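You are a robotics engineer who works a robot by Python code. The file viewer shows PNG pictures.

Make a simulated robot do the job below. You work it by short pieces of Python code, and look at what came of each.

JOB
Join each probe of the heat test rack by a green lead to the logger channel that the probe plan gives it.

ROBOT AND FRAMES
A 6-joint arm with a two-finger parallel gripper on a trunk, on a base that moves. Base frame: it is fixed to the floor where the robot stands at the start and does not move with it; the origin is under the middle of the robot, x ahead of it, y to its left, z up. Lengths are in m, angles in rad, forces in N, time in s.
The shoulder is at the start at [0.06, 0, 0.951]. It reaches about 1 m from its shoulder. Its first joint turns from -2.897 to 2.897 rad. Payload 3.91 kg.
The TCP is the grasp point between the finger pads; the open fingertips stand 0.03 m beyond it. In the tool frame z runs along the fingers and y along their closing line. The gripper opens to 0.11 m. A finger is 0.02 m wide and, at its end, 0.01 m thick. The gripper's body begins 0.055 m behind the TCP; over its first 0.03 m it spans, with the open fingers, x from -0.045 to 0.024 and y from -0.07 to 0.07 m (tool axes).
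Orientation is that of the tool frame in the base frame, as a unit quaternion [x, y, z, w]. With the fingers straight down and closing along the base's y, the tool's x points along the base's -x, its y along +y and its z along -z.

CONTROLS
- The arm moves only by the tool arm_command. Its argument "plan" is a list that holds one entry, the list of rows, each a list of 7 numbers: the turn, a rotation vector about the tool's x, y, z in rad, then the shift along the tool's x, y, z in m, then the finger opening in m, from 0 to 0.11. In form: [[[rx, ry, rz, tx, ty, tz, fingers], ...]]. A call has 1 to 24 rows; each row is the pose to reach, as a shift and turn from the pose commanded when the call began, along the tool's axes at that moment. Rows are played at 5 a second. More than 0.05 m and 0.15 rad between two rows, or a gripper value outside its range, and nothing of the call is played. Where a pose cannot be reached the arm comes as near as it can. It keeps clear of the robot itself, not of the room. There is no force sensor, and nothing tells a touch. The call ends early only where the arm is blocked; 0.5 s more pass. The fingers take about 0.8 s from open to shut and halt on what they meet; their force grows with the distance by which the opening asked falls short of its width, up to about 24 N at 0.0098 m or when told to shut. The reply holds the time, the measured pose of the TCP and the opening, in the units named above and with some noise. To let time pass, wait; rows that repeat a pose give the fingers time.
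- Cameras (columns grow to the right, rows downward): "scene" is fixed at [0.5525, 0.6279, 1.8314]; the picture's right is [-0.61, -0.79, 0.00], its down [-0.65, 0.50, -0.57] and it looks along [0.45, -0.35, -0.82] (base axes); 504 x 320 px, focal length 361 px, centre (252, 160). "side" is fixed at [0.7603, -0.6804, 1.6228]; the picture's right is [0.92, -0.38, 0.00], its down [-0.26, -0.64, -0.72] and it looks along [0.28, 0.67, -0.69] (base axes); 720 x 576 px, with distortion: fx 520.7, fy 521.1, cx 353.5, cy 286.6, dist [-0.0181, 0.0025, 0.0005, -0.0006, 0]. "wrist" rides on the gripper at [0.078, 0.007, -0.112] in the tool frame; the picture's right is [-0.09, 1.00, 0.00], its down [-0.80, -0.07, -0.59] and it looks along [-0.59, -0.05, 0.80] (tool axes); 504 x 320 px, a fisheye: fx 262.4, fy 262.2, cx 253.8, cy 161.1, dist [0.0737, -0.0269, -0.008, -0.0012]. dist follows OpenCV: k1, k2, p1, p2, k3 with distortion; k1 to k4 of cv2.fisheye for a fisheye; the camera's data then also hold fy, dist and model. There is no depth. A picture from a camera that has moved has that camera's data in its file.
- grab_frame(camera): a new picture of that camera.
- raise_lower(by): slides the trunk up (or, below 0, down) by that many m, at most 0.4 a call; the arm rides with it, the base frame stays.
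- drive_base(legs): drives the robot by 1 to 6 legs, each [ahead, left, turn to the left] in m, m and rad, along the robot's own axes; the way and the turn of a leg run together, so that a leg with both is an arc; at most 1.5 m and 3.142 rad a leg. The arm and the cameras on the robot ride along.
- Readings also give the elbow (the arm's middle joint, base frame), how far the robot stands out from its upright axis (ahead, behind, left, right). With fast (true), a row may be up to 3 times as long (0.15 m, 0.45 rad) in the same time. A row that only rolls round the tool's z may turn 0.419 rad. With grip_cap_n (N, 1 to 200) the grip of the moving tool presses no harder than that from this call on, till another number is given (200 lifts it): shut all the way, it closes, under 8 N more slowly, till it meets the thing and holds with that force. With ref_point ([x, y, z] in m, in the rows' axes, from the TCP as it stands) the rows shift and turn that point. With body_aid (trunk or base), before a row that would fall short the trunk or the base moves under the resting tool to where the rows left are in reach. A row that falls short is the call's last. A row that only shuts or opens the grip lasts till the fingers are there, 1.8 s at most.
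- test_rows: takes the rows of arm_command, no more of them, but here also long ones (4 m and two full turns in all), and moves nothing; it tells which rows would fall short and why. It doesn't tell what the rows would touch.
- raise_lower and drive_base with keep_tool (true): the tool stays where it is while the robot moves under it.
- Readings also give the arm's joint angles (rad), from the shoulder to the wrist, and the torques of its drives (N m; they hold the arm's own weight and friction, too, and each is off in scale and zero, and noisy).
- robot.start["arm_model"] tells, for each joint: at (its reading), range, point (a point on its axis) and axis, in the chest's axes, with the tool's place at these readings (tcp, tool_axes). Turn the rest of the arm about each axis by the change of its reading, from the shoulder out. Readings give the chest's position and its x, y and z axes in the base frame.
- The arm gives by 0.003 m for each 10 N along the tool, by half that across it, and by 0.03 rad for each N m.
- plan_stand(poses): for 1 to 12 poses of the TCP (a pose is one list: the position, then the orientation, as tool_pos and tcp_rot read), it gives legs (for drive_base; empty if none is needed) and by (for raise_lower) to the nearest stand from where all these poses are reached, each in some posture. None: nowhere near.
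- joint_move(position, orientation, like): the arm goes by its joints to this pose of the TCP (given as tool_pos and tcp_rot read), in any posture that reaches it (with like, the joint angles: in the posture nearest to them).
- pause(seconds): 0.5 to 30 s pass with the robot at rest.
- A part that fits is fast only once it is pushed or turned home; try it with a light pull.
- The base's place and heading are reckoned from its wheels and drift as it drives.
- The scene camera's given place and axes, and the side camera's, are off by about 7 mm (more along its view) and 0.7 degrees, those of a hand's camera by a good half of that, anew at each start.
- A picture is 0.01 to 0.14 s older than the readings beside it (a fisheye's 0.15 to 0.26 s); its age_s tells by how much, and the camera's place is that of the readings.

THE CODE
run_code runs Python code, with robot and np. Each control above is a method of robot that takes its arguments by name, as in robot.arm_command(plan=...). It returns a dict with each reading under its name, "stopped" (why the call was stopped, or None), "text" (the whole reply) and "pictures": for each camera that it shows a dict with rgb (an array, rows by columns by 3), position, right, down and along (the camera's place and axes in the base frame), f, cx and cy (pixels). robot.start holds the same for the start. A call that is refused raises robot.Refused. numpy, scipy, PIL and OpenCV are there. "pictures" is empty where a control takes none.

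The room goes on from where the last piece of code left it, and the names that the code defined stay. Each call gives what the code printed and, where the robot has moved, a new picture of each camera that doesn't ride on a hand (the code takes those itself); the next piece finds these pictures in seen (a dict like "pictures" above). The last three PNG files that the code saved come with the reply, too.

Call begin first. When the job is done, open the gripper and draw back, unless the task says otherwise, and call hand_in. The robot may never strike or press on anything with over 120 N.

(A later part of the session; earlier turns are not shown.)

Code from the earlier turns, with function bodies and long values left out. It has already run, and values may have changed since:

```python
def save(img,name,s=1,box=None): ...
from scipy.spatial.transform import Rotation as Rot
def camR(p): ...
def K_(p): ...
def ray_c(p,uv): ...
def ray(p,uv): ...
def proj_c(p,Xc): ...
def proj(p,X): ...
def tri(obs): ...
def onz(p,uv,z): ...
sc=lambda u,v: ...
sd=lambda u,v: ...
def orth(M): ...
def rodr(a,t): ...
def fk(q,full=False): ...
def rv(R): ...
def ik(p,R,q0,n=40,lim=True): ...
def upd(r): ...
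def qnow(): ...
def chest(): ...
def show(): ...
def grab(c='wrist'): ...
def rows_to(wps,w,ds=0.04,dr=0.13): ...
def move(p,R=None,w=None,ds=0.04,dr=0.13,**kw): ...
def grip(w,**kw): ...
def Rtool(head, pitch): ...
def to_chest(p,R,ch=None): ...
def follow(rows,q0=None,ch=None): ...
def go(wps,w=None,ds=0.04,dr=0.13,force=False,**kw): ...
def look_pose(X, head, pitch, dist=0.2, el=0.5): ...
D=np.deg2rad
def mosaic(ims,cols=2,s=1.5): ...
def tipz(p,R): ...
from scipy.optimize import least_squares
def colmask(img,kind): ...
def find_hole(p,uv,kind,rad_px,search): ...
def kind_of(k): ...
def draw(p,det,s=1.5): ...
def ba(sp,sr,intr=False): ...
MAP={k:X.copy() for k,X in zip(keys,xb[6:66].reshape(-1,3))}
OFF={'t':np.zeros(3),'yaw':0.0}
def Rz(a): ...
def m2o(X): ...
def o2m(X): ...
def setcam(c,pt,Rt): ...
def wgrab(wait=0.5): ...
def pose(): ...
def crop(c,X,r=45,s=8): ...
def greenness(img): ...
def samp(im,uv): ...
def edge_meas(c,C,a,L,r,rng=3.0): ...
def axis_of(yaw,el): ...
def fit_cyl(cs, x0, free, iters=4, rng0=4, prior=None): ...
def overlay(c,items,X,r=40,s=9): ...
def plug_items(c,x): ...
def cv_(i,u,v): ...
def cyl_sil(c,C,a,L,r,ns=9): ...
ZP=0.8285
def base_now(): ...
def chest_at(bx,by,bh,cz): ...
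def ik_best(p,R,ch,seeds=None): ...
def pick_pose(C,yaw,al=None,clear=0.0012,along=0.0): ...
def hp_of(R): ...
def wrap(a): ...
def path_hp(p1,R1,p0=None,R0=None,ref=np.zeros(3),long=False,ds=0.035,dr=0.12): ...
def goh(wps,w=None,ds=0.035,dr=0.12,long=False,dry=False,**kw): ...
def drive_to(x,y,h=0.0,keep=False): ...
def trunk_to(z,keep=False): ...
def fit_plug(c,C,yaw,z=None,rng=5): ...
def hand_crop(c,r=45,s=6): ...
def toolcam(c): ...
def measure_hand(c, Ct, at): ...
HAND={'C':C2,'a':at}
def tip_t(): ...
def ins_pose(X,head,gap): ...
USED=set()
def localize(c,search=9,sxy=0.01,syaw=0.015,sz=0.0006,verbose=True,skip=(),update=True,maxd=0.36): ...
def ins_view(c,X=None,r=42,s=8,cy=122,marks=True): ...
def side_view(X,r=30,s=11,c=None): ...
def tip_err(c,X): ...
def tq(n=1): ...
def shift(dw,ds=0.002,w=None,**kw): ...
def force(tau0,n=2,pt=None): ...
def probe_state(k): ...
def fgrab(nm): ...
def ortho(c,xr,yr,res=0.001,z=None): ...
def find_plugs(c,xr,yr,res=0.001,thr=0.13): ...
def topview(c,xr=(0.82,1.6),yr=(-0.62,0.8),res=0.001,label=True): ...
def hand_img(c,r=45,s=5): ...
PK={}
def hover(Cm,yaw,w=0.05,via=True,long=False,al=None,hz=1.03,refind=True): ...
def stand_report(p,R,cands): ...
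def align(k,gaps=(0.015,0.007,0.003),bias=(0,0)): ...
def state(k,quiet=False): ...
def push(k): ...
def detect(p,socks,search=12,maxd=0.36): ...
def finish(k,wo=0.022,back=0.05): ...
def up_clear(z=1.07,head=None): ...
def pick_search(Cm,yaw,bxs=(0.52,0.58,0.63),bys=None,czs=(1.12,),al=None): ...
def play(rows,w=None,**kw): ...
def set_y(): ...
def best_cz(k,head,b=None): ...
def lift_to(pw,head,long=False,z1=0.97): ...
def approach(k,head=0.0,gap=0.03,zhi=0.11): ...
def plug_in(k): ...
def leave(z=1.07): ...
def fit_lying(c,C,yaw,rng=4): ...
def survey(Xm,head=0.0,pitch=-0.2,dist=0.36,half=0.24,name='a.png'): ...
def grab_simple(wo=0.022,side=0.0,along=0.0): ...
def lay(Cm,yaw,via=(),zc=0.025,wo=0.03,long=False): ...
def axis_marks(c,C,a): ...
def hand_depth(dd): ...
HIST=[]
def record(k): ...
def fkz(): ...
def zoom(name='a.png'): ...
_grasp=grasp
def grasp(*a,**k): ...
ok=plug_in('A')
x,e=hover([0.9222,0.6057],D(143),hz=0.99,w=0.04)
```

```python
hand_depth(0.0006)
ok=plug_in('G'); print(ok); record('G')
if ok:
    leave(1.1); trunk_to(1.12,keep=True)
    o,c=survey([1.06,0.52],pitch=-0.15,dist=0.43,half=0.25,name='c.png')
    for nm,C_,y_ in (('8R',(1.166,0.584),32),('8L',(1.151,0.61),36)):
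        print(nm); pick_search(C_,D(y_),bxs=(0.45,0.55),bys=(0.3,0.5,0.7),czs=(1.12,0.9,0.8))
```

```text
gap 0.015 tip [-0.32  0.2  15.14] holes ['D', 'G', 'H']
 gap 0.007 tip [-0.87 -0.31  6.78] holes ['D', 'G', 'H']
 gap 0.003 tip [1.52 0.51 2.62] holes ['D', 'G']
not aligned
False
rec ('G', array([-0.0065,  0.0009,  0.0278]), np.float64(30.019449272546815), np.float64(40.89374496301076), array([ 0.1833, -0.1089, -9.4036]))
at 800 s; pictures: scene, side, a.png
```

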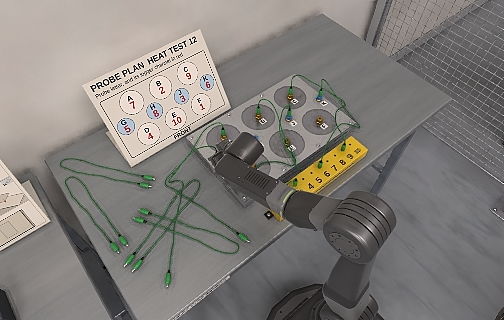

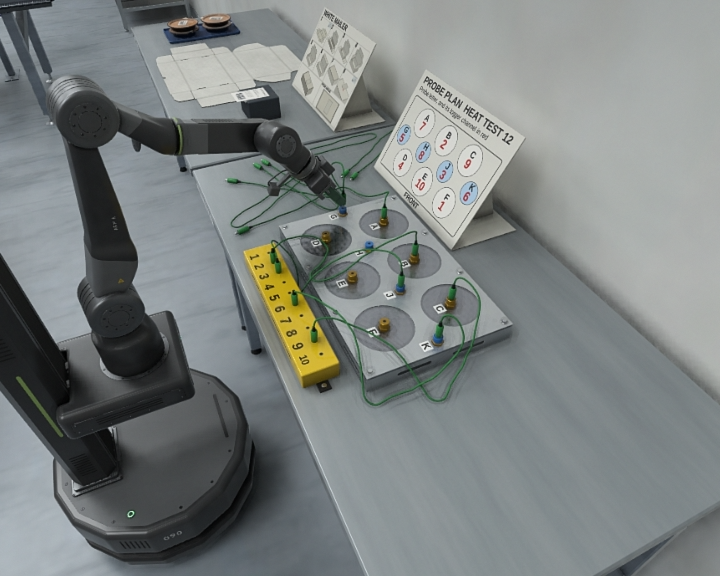

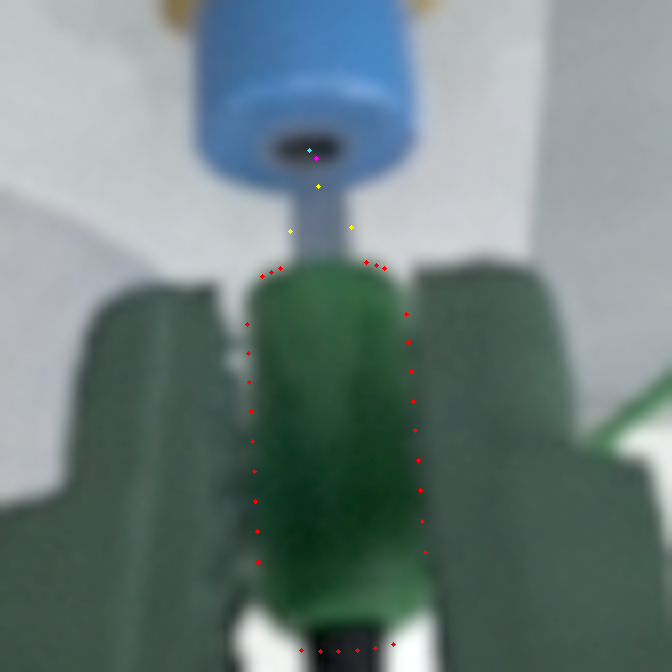

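```python
def plug_in(k,gaps=(0.015,0.007,0.003)):
    c,S_=align(k,gaps); e=tip_err(c,S_[k])
    for i in range(3):
        if k in c['det'] and np.hypot(e[0],e[1])<0.0011: break
        c,S_=align(k,(0.003,)); e=tip_err(c,S_[k])
    if k not in c['det'] or np.hypot(e[0],e[1])>0.0015: print('not aligned'); save(ins_view(c,S_[k]),'a.png'); return False
    return push(k) and finish(k)
HIST.pop()
ok=plug_in('G',(0.003,)); print(ok); record('G')
if ok:
    leave(1.1); trunk_to(1.12,keep=True)
    o,c=survey([1.06,0.52],pitch=-0.15,dist=0.43,half=0.25,name='c.png')
    for nm,C_,y_ in (('8R',(1.166,0.584),32),):
        print(nm); pick_search(C_,D(y_),bxs=(0.45,0.55),bys=(0.3,0.5,0.7),czs=(1.12,0.9,0.8))
```

```text
gap 0.003 tip [ 0.01 -0.16  3.13] holes ['D', 'G']
  tip [ 0.44 -0.21 -0.31] F [-0.7  0.4  0.9] 
  tip [ 0.59 -0.29 -2.06] F [-0.8 -1.2  3. ] 
  tip [ 0.28 -0.06 -3.74] F [ 0.9 -2.9  6.7] 
  tip [-0.11  0.39 -4.69] F [-0.4 -1.8  9.5] 
  tip [ 0.17 -0.05 -7.83] F [ 0.3 -0.1  8. ] 
  tip [ 0.2  -0.06 -9.07] F [ 0.5 -0.8 11.7] 
  tip [ 0.65 -0.56 -9.71] F [ 0.2 -1.6 14.9] 
  tip [-0.39  0.   -9.26] F [-0.4 -1.5  6.7] 
  tip [-0.09 -0.43 -9.75] F [-0.1  1.9  2.1] 
  tip [-0.15 -0.48 -9.71] F [-2.2  1.5 -6. ] 
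  pull test -6.0 N, rose -0.0 mm -> True
  tip [-0.39  0.16 -9.25] F [-2.3  0.  11.7] 
True
rec ('G', array([-0.0065,  0.0009,  0.0278]), np.float64(30.019449272546815), np.float64(40.89374496301076), array([-0.3902,  0.1562, -9.2539]))
0 [1.269  0.5133] -144 385
1 [1.2514 0.5365] -143 384
2 [1.1657 0.5814] 32 384
3 [1.1503 0.607 ] 37 378
4 [1.0569 0.6863] 112 375
5 [1.0298 0.6755] 111 359
6 [0.9429 0.6285] 141 323
7 [0.9194 0.3933] 27 177
8R
   0.45 0.3 1.12 [-0.27  1.22  1.25  2.36  0.33  0.58] 0.5 1.09
   0.45 0.3 0.9 [-0.45  0.8   1.31  0.67  0.14  2.41] 0.59 0.12
   0.45 0.3 0.8 [-0.48  0.66  1.3   0.25  0.27  2.85] 0.15 0.02
   0.45 0.5 1.12 [0.07 1.19 1.32 1.91 0.52 0.77] 0.87 1.12
   0.45 0.5 0.9 [-0.03  0.74  1.38  1.19  0.45  1.64] 0.94 0.76
   0.45 0.5 0.8 [-0.06  0.59  1.33  0.85  0.53  2.05] 0.79 0.63
   0.45 0.7 1.12 [0.39 1.22 1.18 1.47 0.71 1.  ] 0.84 1.08
   0.45 0.7 0.9 [0.35 0.81 1.24 1.11 0.77 1.52] 1.01 0.84
   0.45 0.7 0.8 [0.33 0.67 1.18 0.95 0.86 1.77] 0.87 0.76
   0.55 0.3 1.12 [-0.3   1.17  1.59  2.75  0.56  0.18] 0.11 0.35
   0.55 0.3 0.9 [-0.49  0.65  1.55  1.24  0.06  1.86] 0.85 0.02
   0.55 0.3 0.8 [-0.57  0.5   1.71 -0.51  0.01 -2.63] 0.37 0.25
   0.55 0.5 1.12 [0.12 1.14 1.64 2.2  0.67 0.37] 0.66 0.96
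   0.55 0.5 0.9 [0.01 0.58 1.67 1.46 0.45 1.33] 0.78 0.56
   0.55 0.5 0.8 [-0.06  0.39  1.61  0.98  0.48  1.9 ] 0.59 0.45
   0.55 0.7 1.12 [0.49 1.15 1.46 1.63 0.77 0.68] 0.91 1.07
   0.55 0.7 0.9 [0.43 0.66 1.52 1.22 0.79 1.3 ] 0.86 0.66
   0.55 0.7 0.8 [0.41 0.49 1.46 1.03 0.87 1.6 ] 0.69 0.56
at 834 s; pictures: scene, side, a.png, c.png
```

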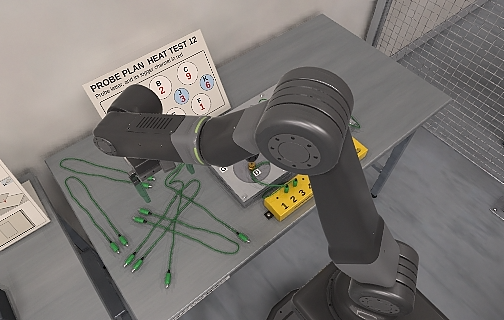

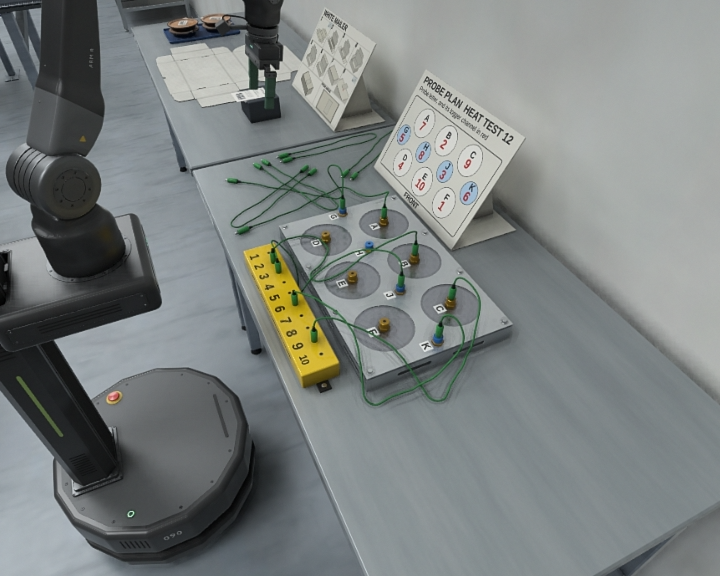

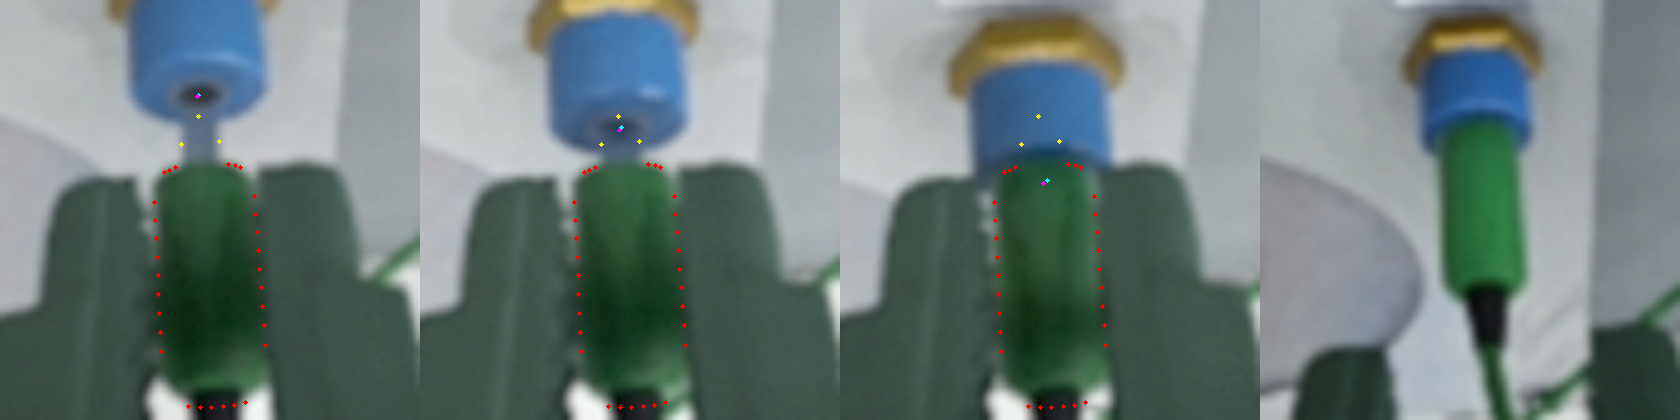

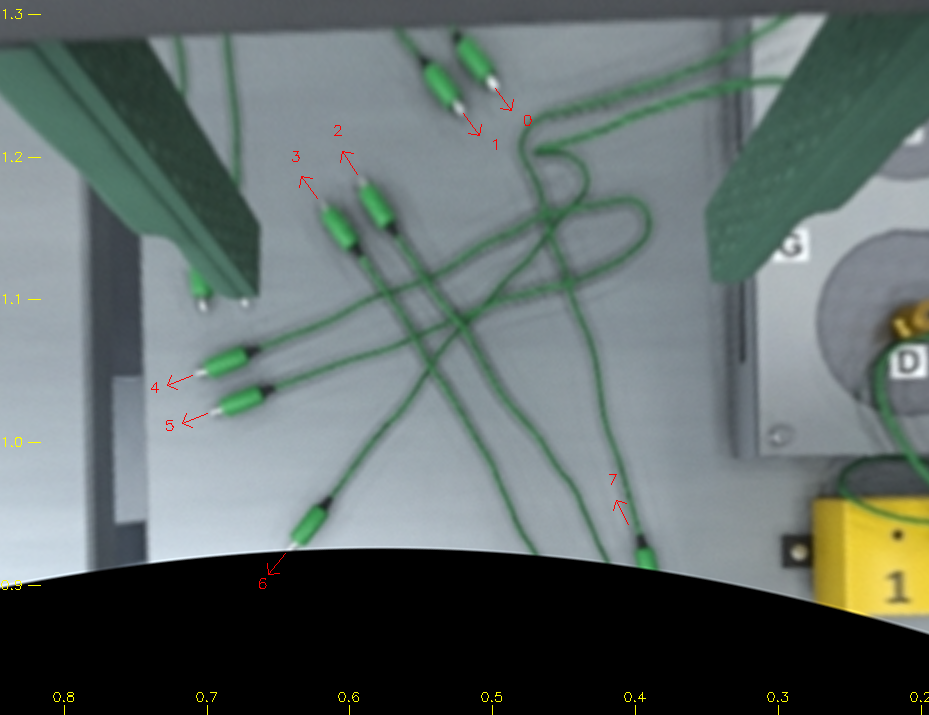

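```python
goh([(np.array([1.08,0.5,1.1]),Rtool(0,0))]); drive_to(0.5,0.62,keep=True); trunk_to(0.95,keep=True); show()
p,R=pick_pose(m2o([1.166,0.583,ZP]),D(32)+OFF['yaw'])
print(goh([(np.array([1.1,0.55,1.06]),Rtool(D(-100),D(-15))),(np.array([p[0],p[1],0.99]),R),(p,R)],dry=True))
goh([(np.array([1.1,0.55,1.06]),Rtool(D(-100),D(-15)))])
x,e=hover([1.166,0.583],D(32),hz=0.99,w=0.04); show(); save(PK['c']['rgb'],'a.png',1.5)
```

```text
t 845.6 pos [1.0833, 0.5034, 1.1009] rot [-0.001, 1.0, 0.001, 0.001] w 0.11 q [ 0.086  0.52   1.031  0.002  1.588 -0.11 ] base [0.5032, 0.6239, -0.021] chest [0.5021, 0.6251, 0.9515]
(array([[0.0773, 0.534 , 1.0211, 0.0017, 1.6028, 0.0155],
       [0.0729, 0.5444, 1.0126, 0.0058, 1.6179, 0.1366],
       [0.07  , 0.5546, 1.0038, 0.014 , 1.6326, 0.2563],
       [0.0687, 0.5641, 0.9954, 0.026 , 1.6459, 0.3747],
       [0.0686, 0.5727, 0.9879, 0.0413, 1.6569, 0.4921],
       [0.0698, 0.58  , 0.982 , 0.0597, 1.6647, 0.6086],
       [0.0719, 0.5857, 0.9781, 0.0805, 1.6688, 0.7241],
       [0.0748, 0.5896, 0.9768, 0.1032, 1.6682, 0.8387],
       [0.0783, 0.5915, 0.9786, 0.1272, 1.6626, 0.9524],
       [0.082 , 0.5914, 0.9836, 0.1518, 1.6515, 1.0651],
       [0.0858, 0.589 , 0.9922, 0.1764, 1.6346, 1.1767],
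       [0.0894, 0.5846, 1.0045, 0.2003, 1.6118, 1.2871],
       [0.0924, 0.578 , 1.0205, 0.2228, 1.5828, 1.3965],
       [0.0946, 0.5694, 1.04  , 0.2434, 1.548 , 1.5051],
       [0.0957, 0.5589, 1.0629, 0.2614, 1.5074, 1.6129],
       [0.1178, 0.5672, 1.0697, 0.3268, 1.4694, 1.6658],
       [0.1383, 0.5719, 1.0847, 0.3912, 1.4195, 1.7135],
       [0.157 , 0.5738, 1.1071, 0.4548, 1.3584, 1.7549],
       [0.1733, 0.5734, 1.136 , 0.5182, 1.2868, 1.789 ],
       [0.187 , 0.5714, 1.1703, 0.5825, 1.2059, 1.8151],
       [0.1978, 0.5687, 1.2087, 0.6491, 1.1166, 1.8318],
       [0.2054, 0.566 , 1.2497, 0.7203, 1.0202, 1.8378],
       [0.2099, 0.5644, 1.2919, 0.799 , 0.9183, 1.8304],
       [0.2115, 0.5647, 1.3336, 0.8899, 0.8128, 1.8058],
       [0.211 , 0.568 , 1.3732, 0.9998, 0.7066, 1.7573],
       [0.2185, 0.6092, 1.3941, 1.0653, 0.6808, 1.6684],
       [0.2268, 0.654 , 1.4104, 1.1346, 0.6596, 1.5753],
       [0.2357, 0.7022, 1.4223, 1.2066, 0.6433, 1.4791],
       [0.245 , 0.7536, 1.4298, 1.2802, 0.6317, 1.3812],
       [0.2546, 0.8077, 1.4332, 1.3538, 0.6246, 1.2832]]), np.float64(1.970310236419102e-05), np.float64(0.12554228067445483), np.float64(0.33837623401513484))
found [2.8507 1.9386 0.    ] 0.6359335145497658
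hover fit [1.1849 0.5687 0.8285 0.513  0.     0.0263 0.0064] 0.18 30
t 853.7 pos [1.1624, 0.5558, 0.9052] rot [0.865, 0.231, 0.43, -0.116] w 0.0404 q [0.246 0.693 1.435 1.21  0.651 1.468] base [0.5032, 0.6239, -0.021] chest [0.5022, 0.6249, 0.9515]
at 854 s; pictures: scene, side, a.png
```

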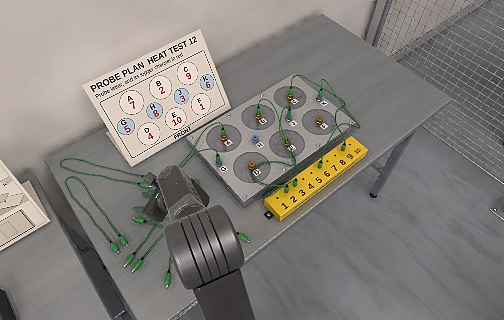

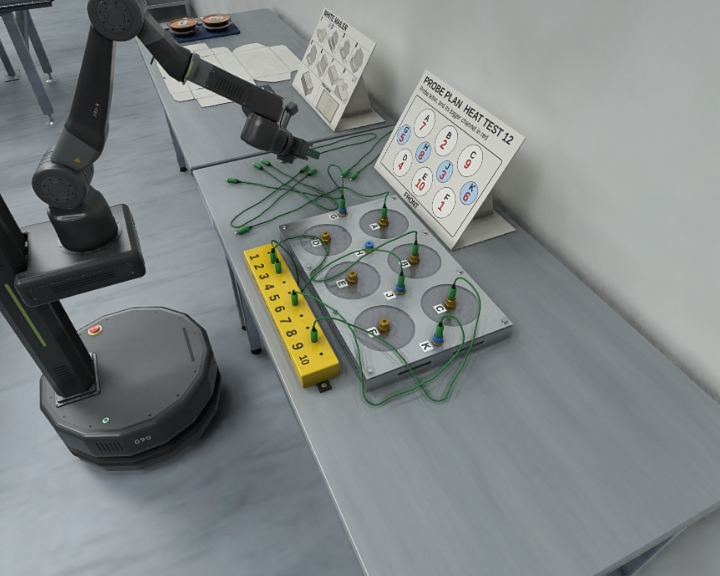

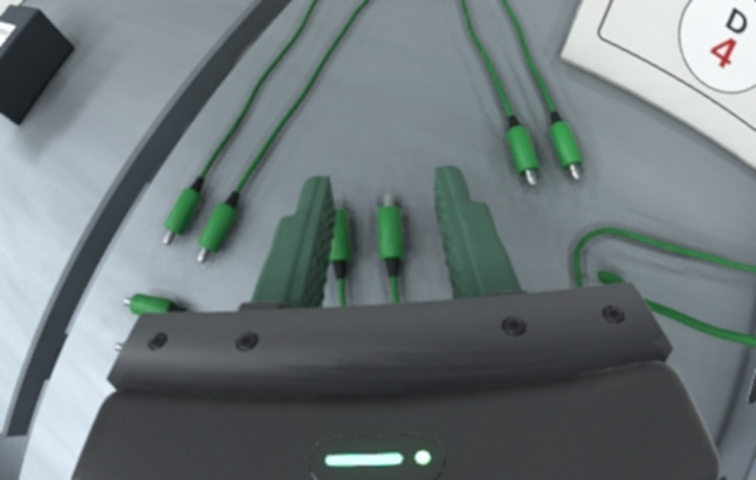

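```python
print(OFF)
W=lambda x,y,z: m2o([x,y,z])
def drive_m(x,y,keep=False):
    X=W(x,y,0); return drive_to(X[0],X[1],OFF['yaw'],keep)
if grasp():
    p1,R1=pose(); goh([(np.array([p1[0],p1[1],0.95]),R1),(W(1.08,0.5,1.05),Rtool(D(-90),D(-15))),(W(1.06,0.36,1.09),Rtool(0,0))])
    drive_m(0.52,0.2,True); show()
    goh([(W(1.11,0.18,1.09),Rtool(0,0))])
    b=best_cz('H',0); print(b); trunk_to(b[1],keep=True)
    print(approach('H',zhi=0.11)); zoom('a.png')
```

```text
{'t': array([-0.0048,  0.0277,  0.    ]), 'yaw': np.float64(-0.037294154967252545)}
 dz 0.025 fit d [-1.5 -1.1] 0.4 L 26.1 0.41 poserr [-0.6 -0.  -2.2]
 dz 0.008 fit d [1.3 0.3] 0.3 L 26.3 0.42 poserr [1.4 0.8 2.1]
 dz 0.0 fit d [-0.6  0.7] 0.1 L 25.6 0.33 poserr [ 0.2  0.7 -0.2]
 width 0.0122 0.0122 z cam/fk 0.1 -0.0 closed [-5.8112  0.8    27.1583] lifted [-5.9144  0.8    27.0195] y -0.5 lean 36.6 len 30.84 41.22
t 876.1 pos [1.0677, 0.3374, 1.0895] rot [-0.002, 1.0, 0.003, -0.002] w 0.0122 q [-0.422  0.461  1.147  0.009  1.532  0.4  ] base [0.5204, 0.1981, -0.017] chest [0.5185, 0.1989, 0.9525]
(np.float64(0.8442611569818422), np.float64(0.8200000000000001), array([-0.0445,  0.3578,  1.5484, -0.0292,  0.5983,  0.0461]))
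loc {'D': 0.06, 'H': 0.08} d(mm,mrad) [  0.72 -10.25   0.05   0.02   0.02  -9.79]
no holes
loc {'H': 0.01} d(mm,mrad) [-1.78  2.03 -0.09  0.    0.    0.  ]
approach H [ 3.7 -3.8 29.7] q [-0.02  0.33  1.46 -0.    0.72 -0.  ]
True
at 885 s; pictures: scene, side, b.png, c.png, a.png
```

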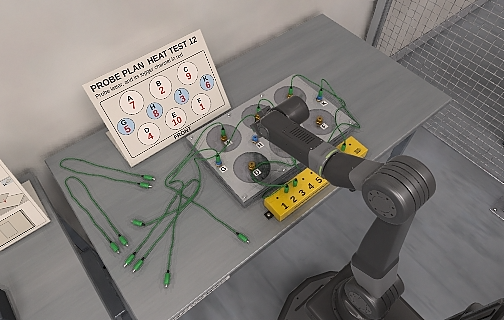

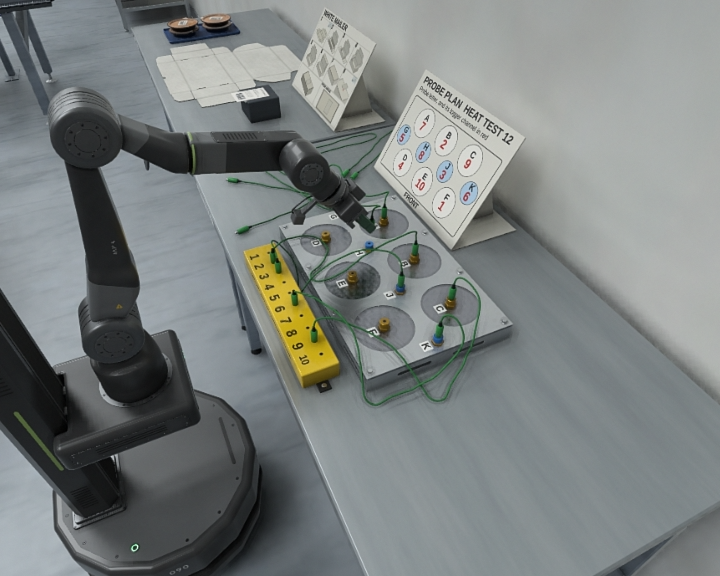

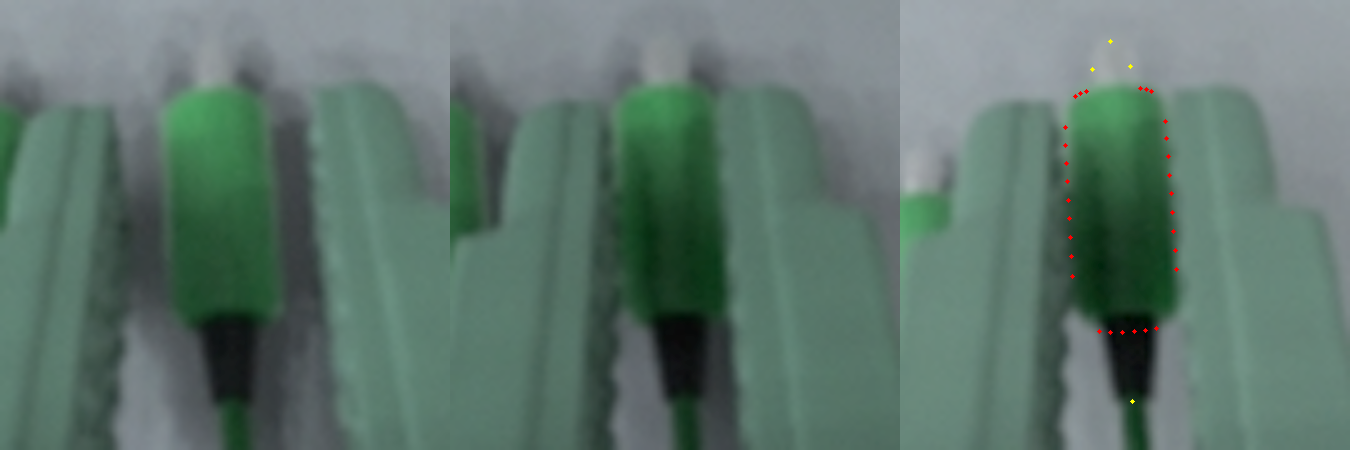

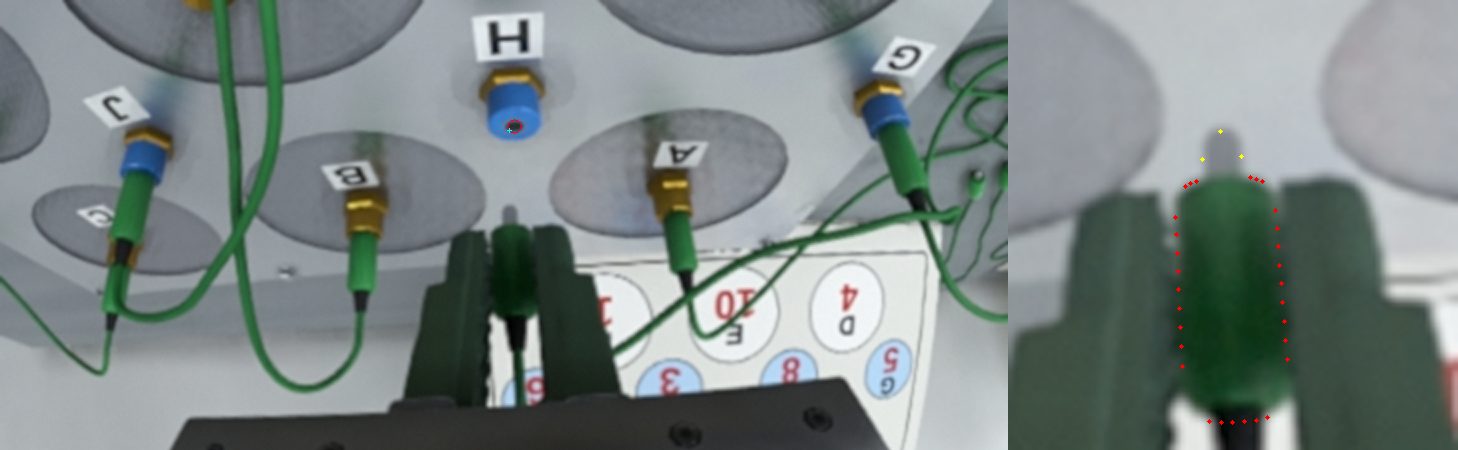

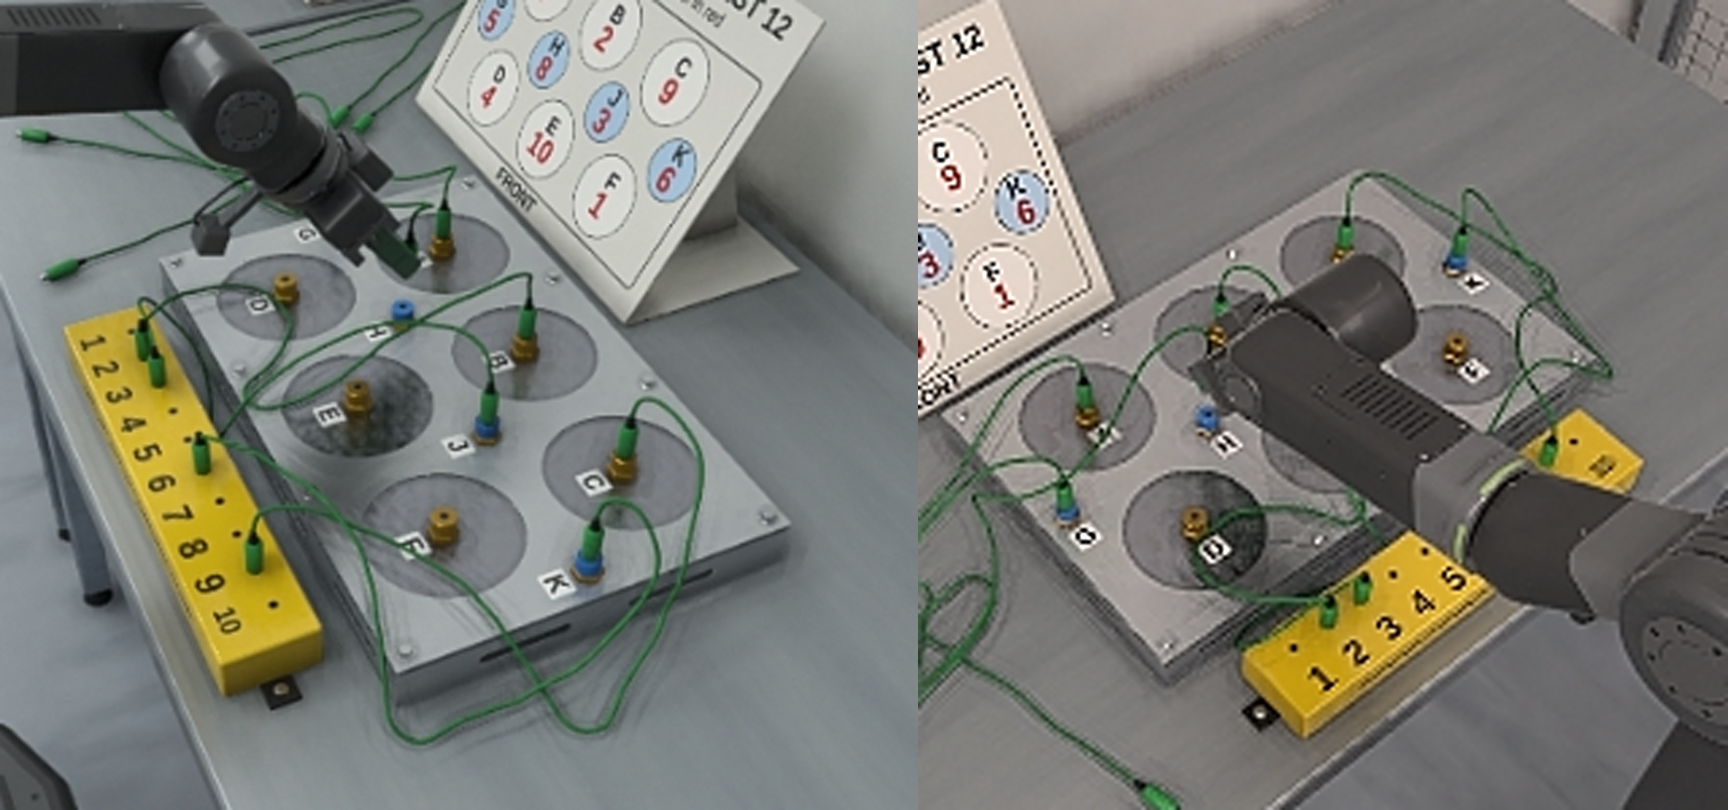

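```python
HAND['C'][1]=0.0009
ok=plug_in('H'); print(ok); record('H')
if ok:
    leave(1.1); trunk_to(1.0,keep=True); goh([(W(1.08,0.35,1.1),Rtool(0,0))]); drive_m(0.5,0.55,True)
    o,c=survey([1.06,0.52],pitch=-0.1,dist=0.43,half=0.25,name='c.png')
```

```text
gap 0.015 tip [-0.54  1.18 17.3 ] holes ['H']
 gap 0.007 tip [-0.17 -0.33  6.89] holes ['D', 'H']
 gap 0.003 tip [0.09 0.74 2.8 ] holes ['D', 'E']
 gap 0.003 tip [0.08 0.76 2.77] holes ['D', 'E']
 gap 0.003 tip [ 0.14 -0.31  3.15] holes ['D', 'E', 'H']
  tip [ 0.24  0.77 -0.99] F [0.4 0.3 0.6] 
  tip [ 0.28  0.79 -2.7 ] F [0.3 2.1 2.7] 
  tip [ 0.35  0.88 -4.64] F [0.  2.2 5.8] 
  tip [ 0.4   0.88 -6.08] F [0.5 1.9 9.1] 
  tip [ 0.6   1.01 -9.81] F [0.4 2.3 7.7] 
  tip [  0.67   1.05 -10.26] F [-0.2  2.  10.4] 
  tip [  0.71   1.05 -10.33] F [-0.5  1.7 13.5] 
  tip [  0.61   1.05 -10.3 ] F [0.2 2.3 7.2] 
  tip [  0.6    1.04 -10.24] F [1.8 1.5 1.9] 
  tip [  0.43   1.   -10.3 ] F [-0.4  3.9 -6. ] 
  pull test -6.0 N, rose 0.03 mm -> True
  tip [  0.36   0.71 -10.2 ] F [-1.8  2.3 11.1] 
True
rec ('H', array([-0.0059,  0.0009,  0.027 ]), np.float64(30.84865468790023), np.float64(41.229204042899624), array([  0.3635,   0.7052, -10.1967]))
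0 [1.268 0.518] -144 385
1 [1.2503 0.541 ] -144 392
2 [1.1435 0.6203] 35 368
3 [1.0558 0.691 ] 111 374
4 [1.0269 0.6794] 112 354
5 [0.9433 0.6349] 142 334
at 934 s; pictures: scene, side, a.png, c.png
```

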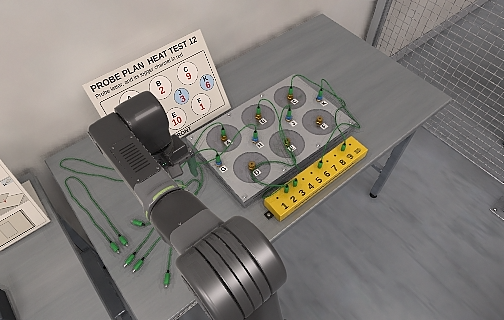

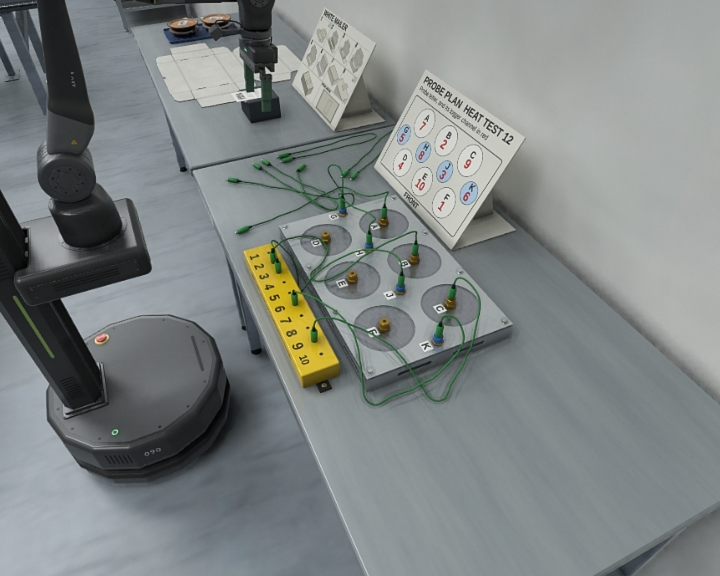

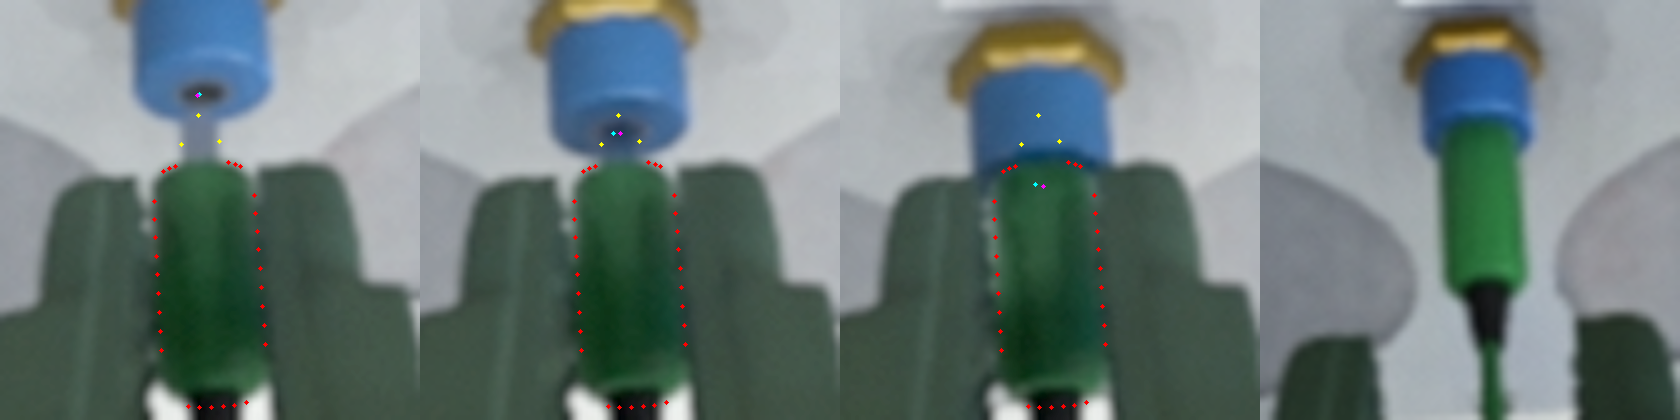

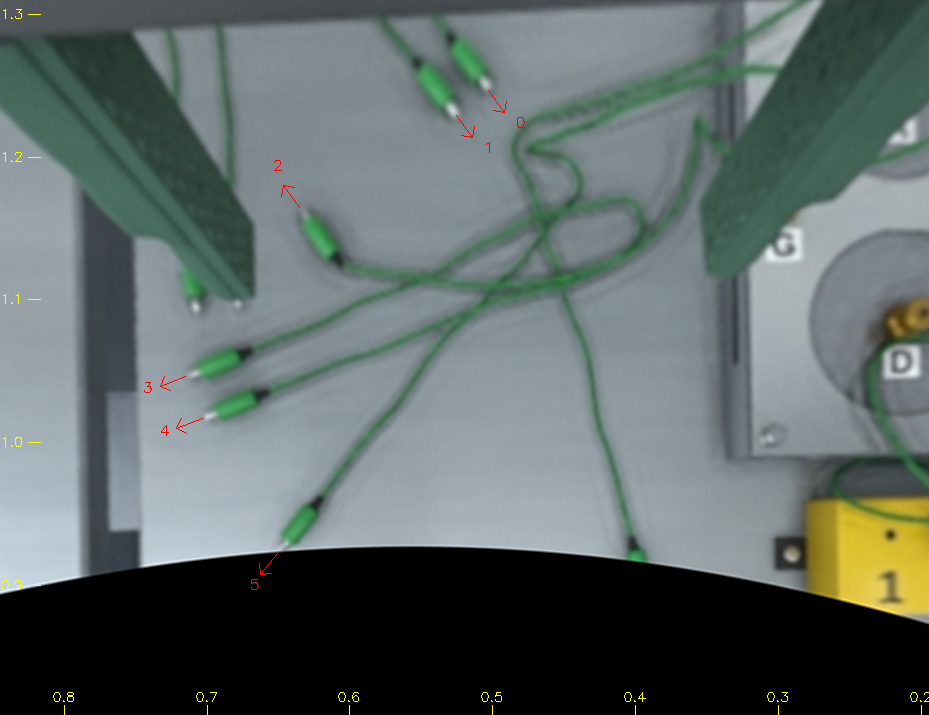

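```python
TARGET=[None]
def localize(c,search=9,sxy=0.01,syaw=0.015,sz=0.0006,verbose=True,skip=(),update=True,maxd=0.36):
    socks={k:m2o(X) for k,X in MAP.items() if k not in USED and k not in skip}
    det=detect(c,socks,search,maxd)
    ks=[k for k in det if det[k][1]>8]; tg=TARGET[0]
    if not ks:
        print('no holes'); return None
    cen=socks[tg] if tg in ks else np.mean([socks[k] for k in ks],0)
    def tf(x,X): return (X-cen)@Rot.from_rotvec(x[3:]).as_matrix().T+cen+x[:3]
    def sg(ks): return np.array([0.1 if k==tg else (0.2 if k.isdigit() else 0.35) for k in ks])[:,None]
    def res(x,ks): return np.r_[((proj(c,tf(x,np.array([socks[k] for k in ks])))-np.array([det[k][0] for k in ks]))/sg(ks)).ravel(),x/np.array([sxy,sxy,sz,0.0008,0.0008,syaw])]
    for it in range(8):
        s=least_squares(res,np.zeros(6),args=(ks,),loss='cauchy' if it==0 else 'soft_l1',f_scale=10 if it==0 else 2,x_scale=1e-3)
        e=np.linalg.norm(s.fun[:-6].reshape(-1,2)*sg(ks),axis=1); e2=np.array([0 if k==tg else v for k,v in zip(ks,e)])
        if e2.max()>0.8 and len(ks)>1: ks.pop(int(e2.argmax()))
        else: break
    x=s.x
    if verbose: print('loc',dict(zip(ks,np.round(e,2).tolist())),'d(mm,mrad)',np.round(x*1e3,2))
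    out={k:tf(x,m2o(X)) for k,X in MAP.items()}
    if update:
        c0=o2m(cen); OFF['yaw']+=x[5]; newc=cen+np.array([x[0],x[1],0]); OFF['t']=newc-Rz(OFF['yaw'])@c0
    c['det']={k:det[k] for k in ks}
    return out
def approach(k,head=0.0,gap=0.03,zhi=0.11,s0=13):
    TARGET[0]=None; head=head+OFF['yaw']
    c=wgrab(); S_=localize(c,s0,0.008,0.008)
    X=S_[k] if S_ else m2o(MAP[k])
    p,R=ins_pose(X,head,gap); goh([(p+[0,0,zhi-gap],R)])
    c=wgrab(); S_=localize(c,9,0.005,0.004,verbose=False); X=S_[k] if S_ else X
    p,R=ins_pose(X,head,gap); goh([(p,R)]); TARGET[0]=k
    c=wgrab(); S_=localize(c,9,0.003,0.003)
    if S_ is None: save(c['rgb'],'c.png',2); return False
    e=tip_err(c,S_[k]); print('approach',k,np.round(e*1e3,1),'q',np.round(qnow(),2))
    save(np.hstack([draw(c,c['det'],2)[:450],ins_view(c,S_[k],r=45,s=5)]),'c.png'); return k in c['det']
goh([(W(1.09,0.57,1.1),Rtool(0,0))]); drive_m(0.49,0.66,True); trunk_to(0.95,keep=True)
goh([(W(1.08,0.58,1.06),Rtool(D(-100),D(-15)))])
x,e=hover([1.1435,0.6203],D(35),hz=0.99,w=0.04); show(); save(PK['c']['rgb'],'a.png',1.5)
if e<0.45 and grasp():
    p1,R1=pose(); goh([(np.array([p1[0],p1[1]-0.02,0.95]),R1),(W(1.08,0.5,1.1),Rtool(D(-90),D(-15))),(W(1.06,0.4,1.22),Rtool(0,D(10)))])
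    trunk_to(1.1,keep=True); drive_m(0.47,0.25,True)
    goh([(W(1.05,0.2,1.33),Rtool(0,D(15)))],ds=0.025); upd(robot.pause(seconds=1)); zoom('c.png')
```

```text
found [-1.0024  0.4708  0.    ] 0.9054550538953005
hover fit [1.1645 0.5951 0.8285 0.559  0.     0.0264 0.0064] 0.17 30
t 946.4 pos [1.1488, 0.5825, 0.9035] rot [0.86, 0.246, 0.429, -0.124] w 0.0396 q [0.312 0.667 1.492 1.225 0.723 1.375] base [0.5198, 0.6722, -0.026] chest [0.5189, 0.6705, 0.9512]
 dz 0.025 fit d [ 1.1 -0. ] 0.1 L 26.3 0.41 poserr [ 0.8 -0.5  1. ]
 dz 0.008 fit d [-0.3  0.7] 0.8 L 26.1 0.47 poserr [-0.9  1.4  2. ]
 dz 0.0 fit d [0.3 0.1] -0.1 L 25.4 0.42 poserr [-1.2 -0.1 -1.3]
 width 0.0124 0.0124 z cam/fk -1.2 -0.5 closed [-4.3624  0.8    27.7533] lifted [-4.4607  0.8    27.6213] y -0.55 lean 36.7 len 30.42 41.89
at 976 s; pictures: scene, side, a.png, b.png, c.png
```

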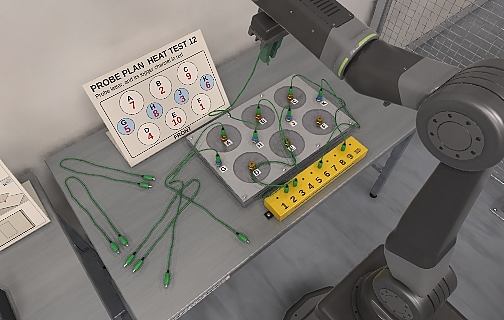

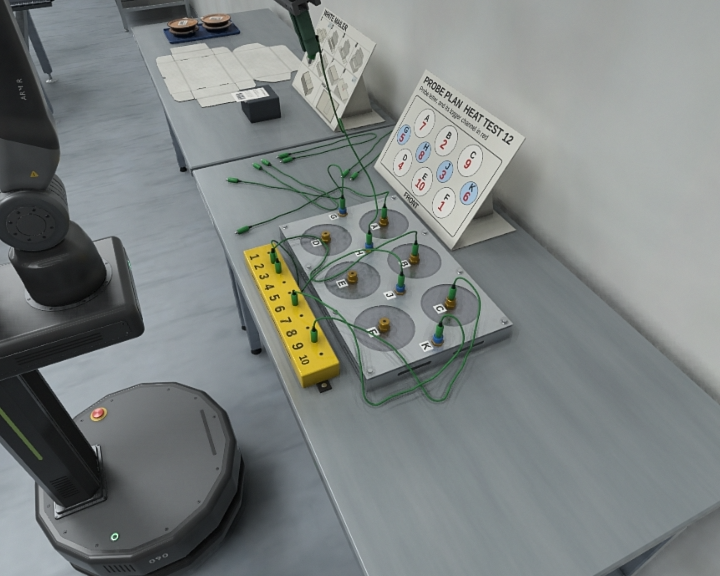

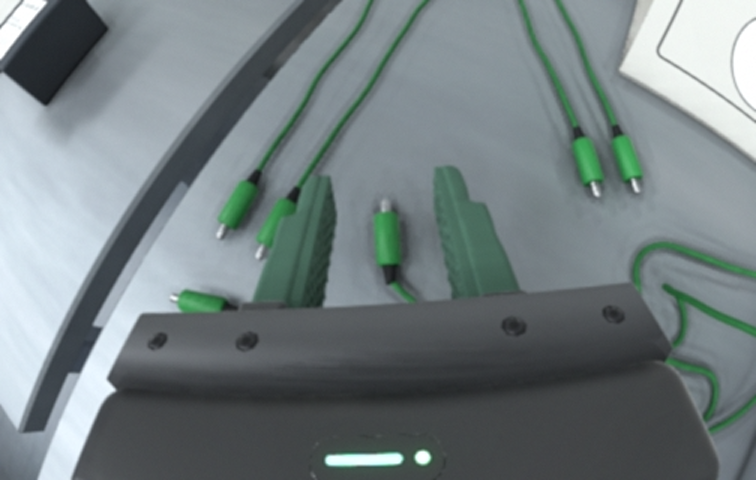

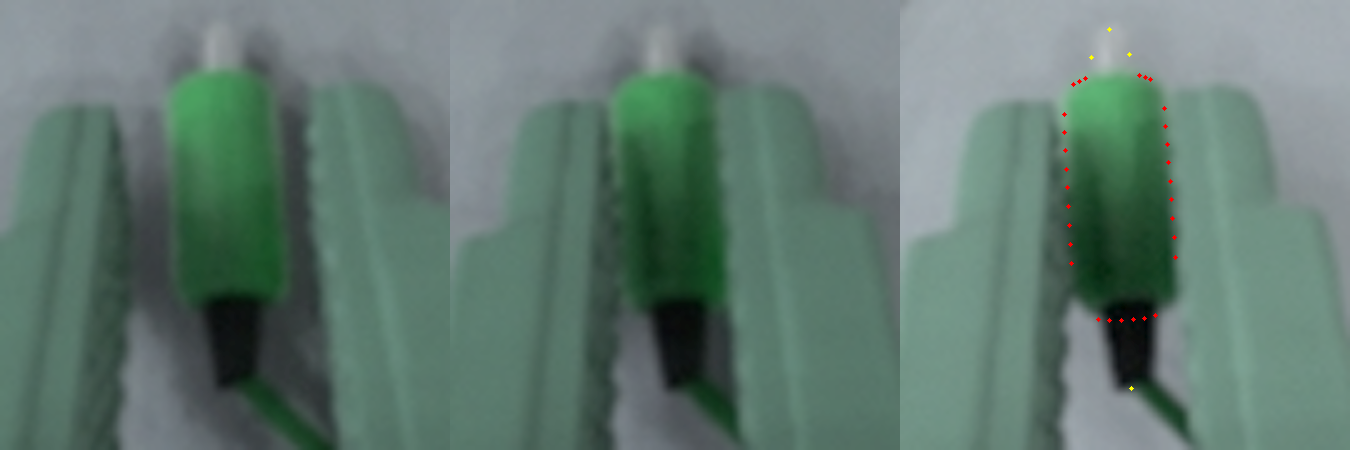

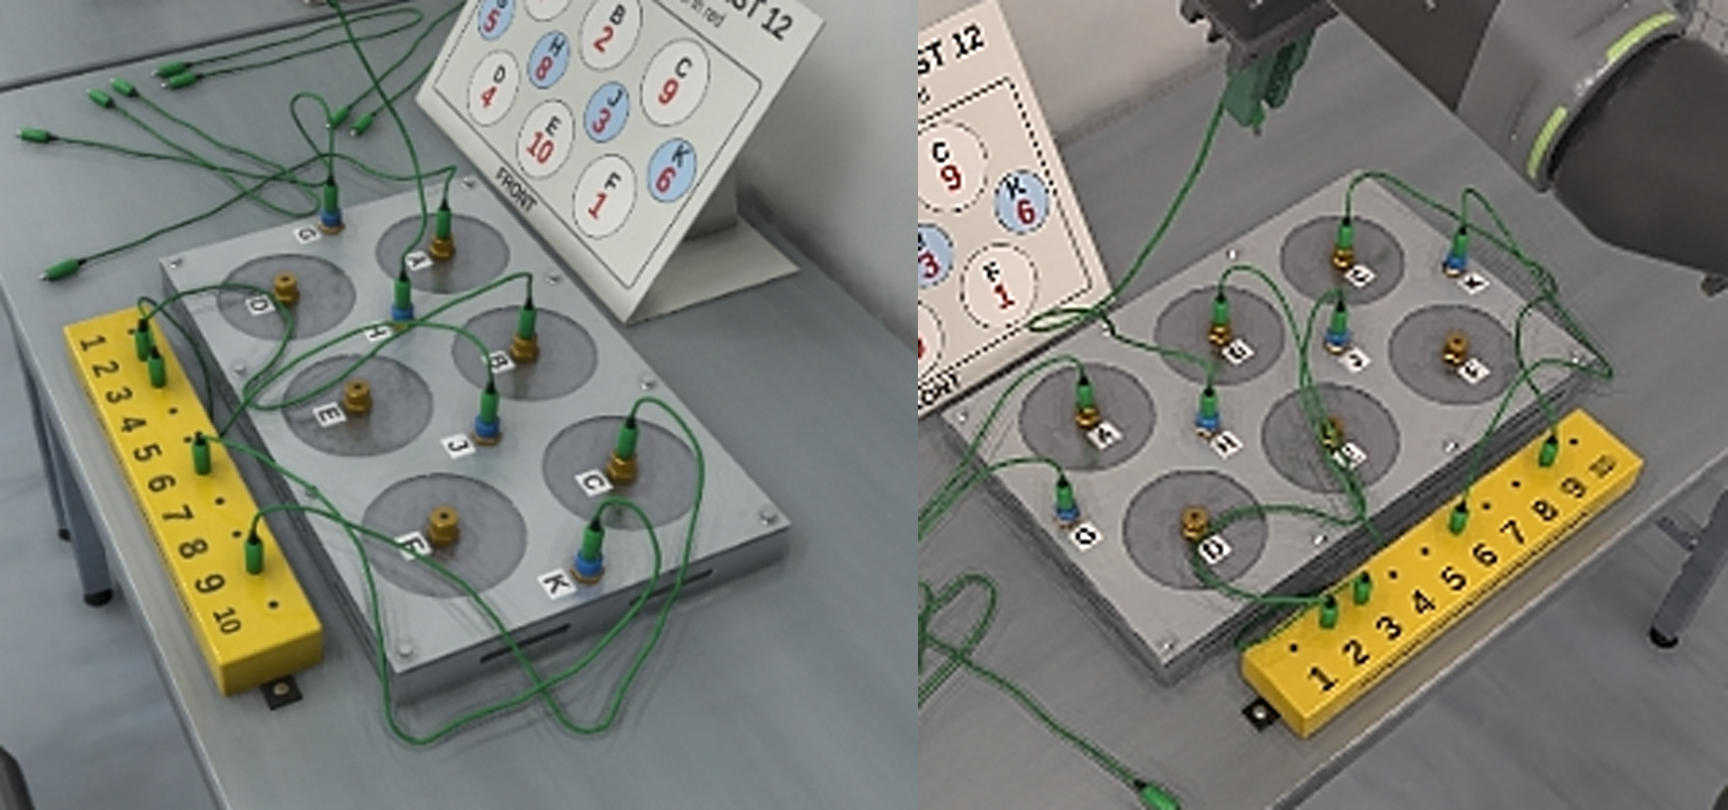

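```python
HAND['C'][1]=0.00075
goh([(W(0.98,0.08,1.32),Rtool(0,D(15)))],ds=0.025)
drive_m(0.42,-0.03,True)
goh([(W(0.87,-0.04,1.2),Rtool(0,D(10)))],ds=0.025); trunk_to(0.95,keep=True)
goh([(W(0.87,-0.03,1.08),Rtool(0,D(5)))],ds=0.025)
b=best_cz('8',0); print(b); trunk_to(b[1],keep=True)
print(approach('8')); zoom('a.png')
```

```text
(np.float64(0.834), np.float64(0.78), array([-0.2216,  0.0913,  1.8162, -0.2052,  0.6153,  0.3285]))
no holes
loc {'4': 0.11, '5': 0.05, '7': 0.1, '8': 0.02, '10': 0.17} d(mm,mrad) [ 0.58 -1.5  -0.07  0.42 -0.02 -0.68]
approach 8 [ 0.6 -0.5 28.7] q [-0.21  0.06  1.73 -0.21  0.75  0.34]
True
at 998 s; pictures: scene, side, c.png, a.png
```

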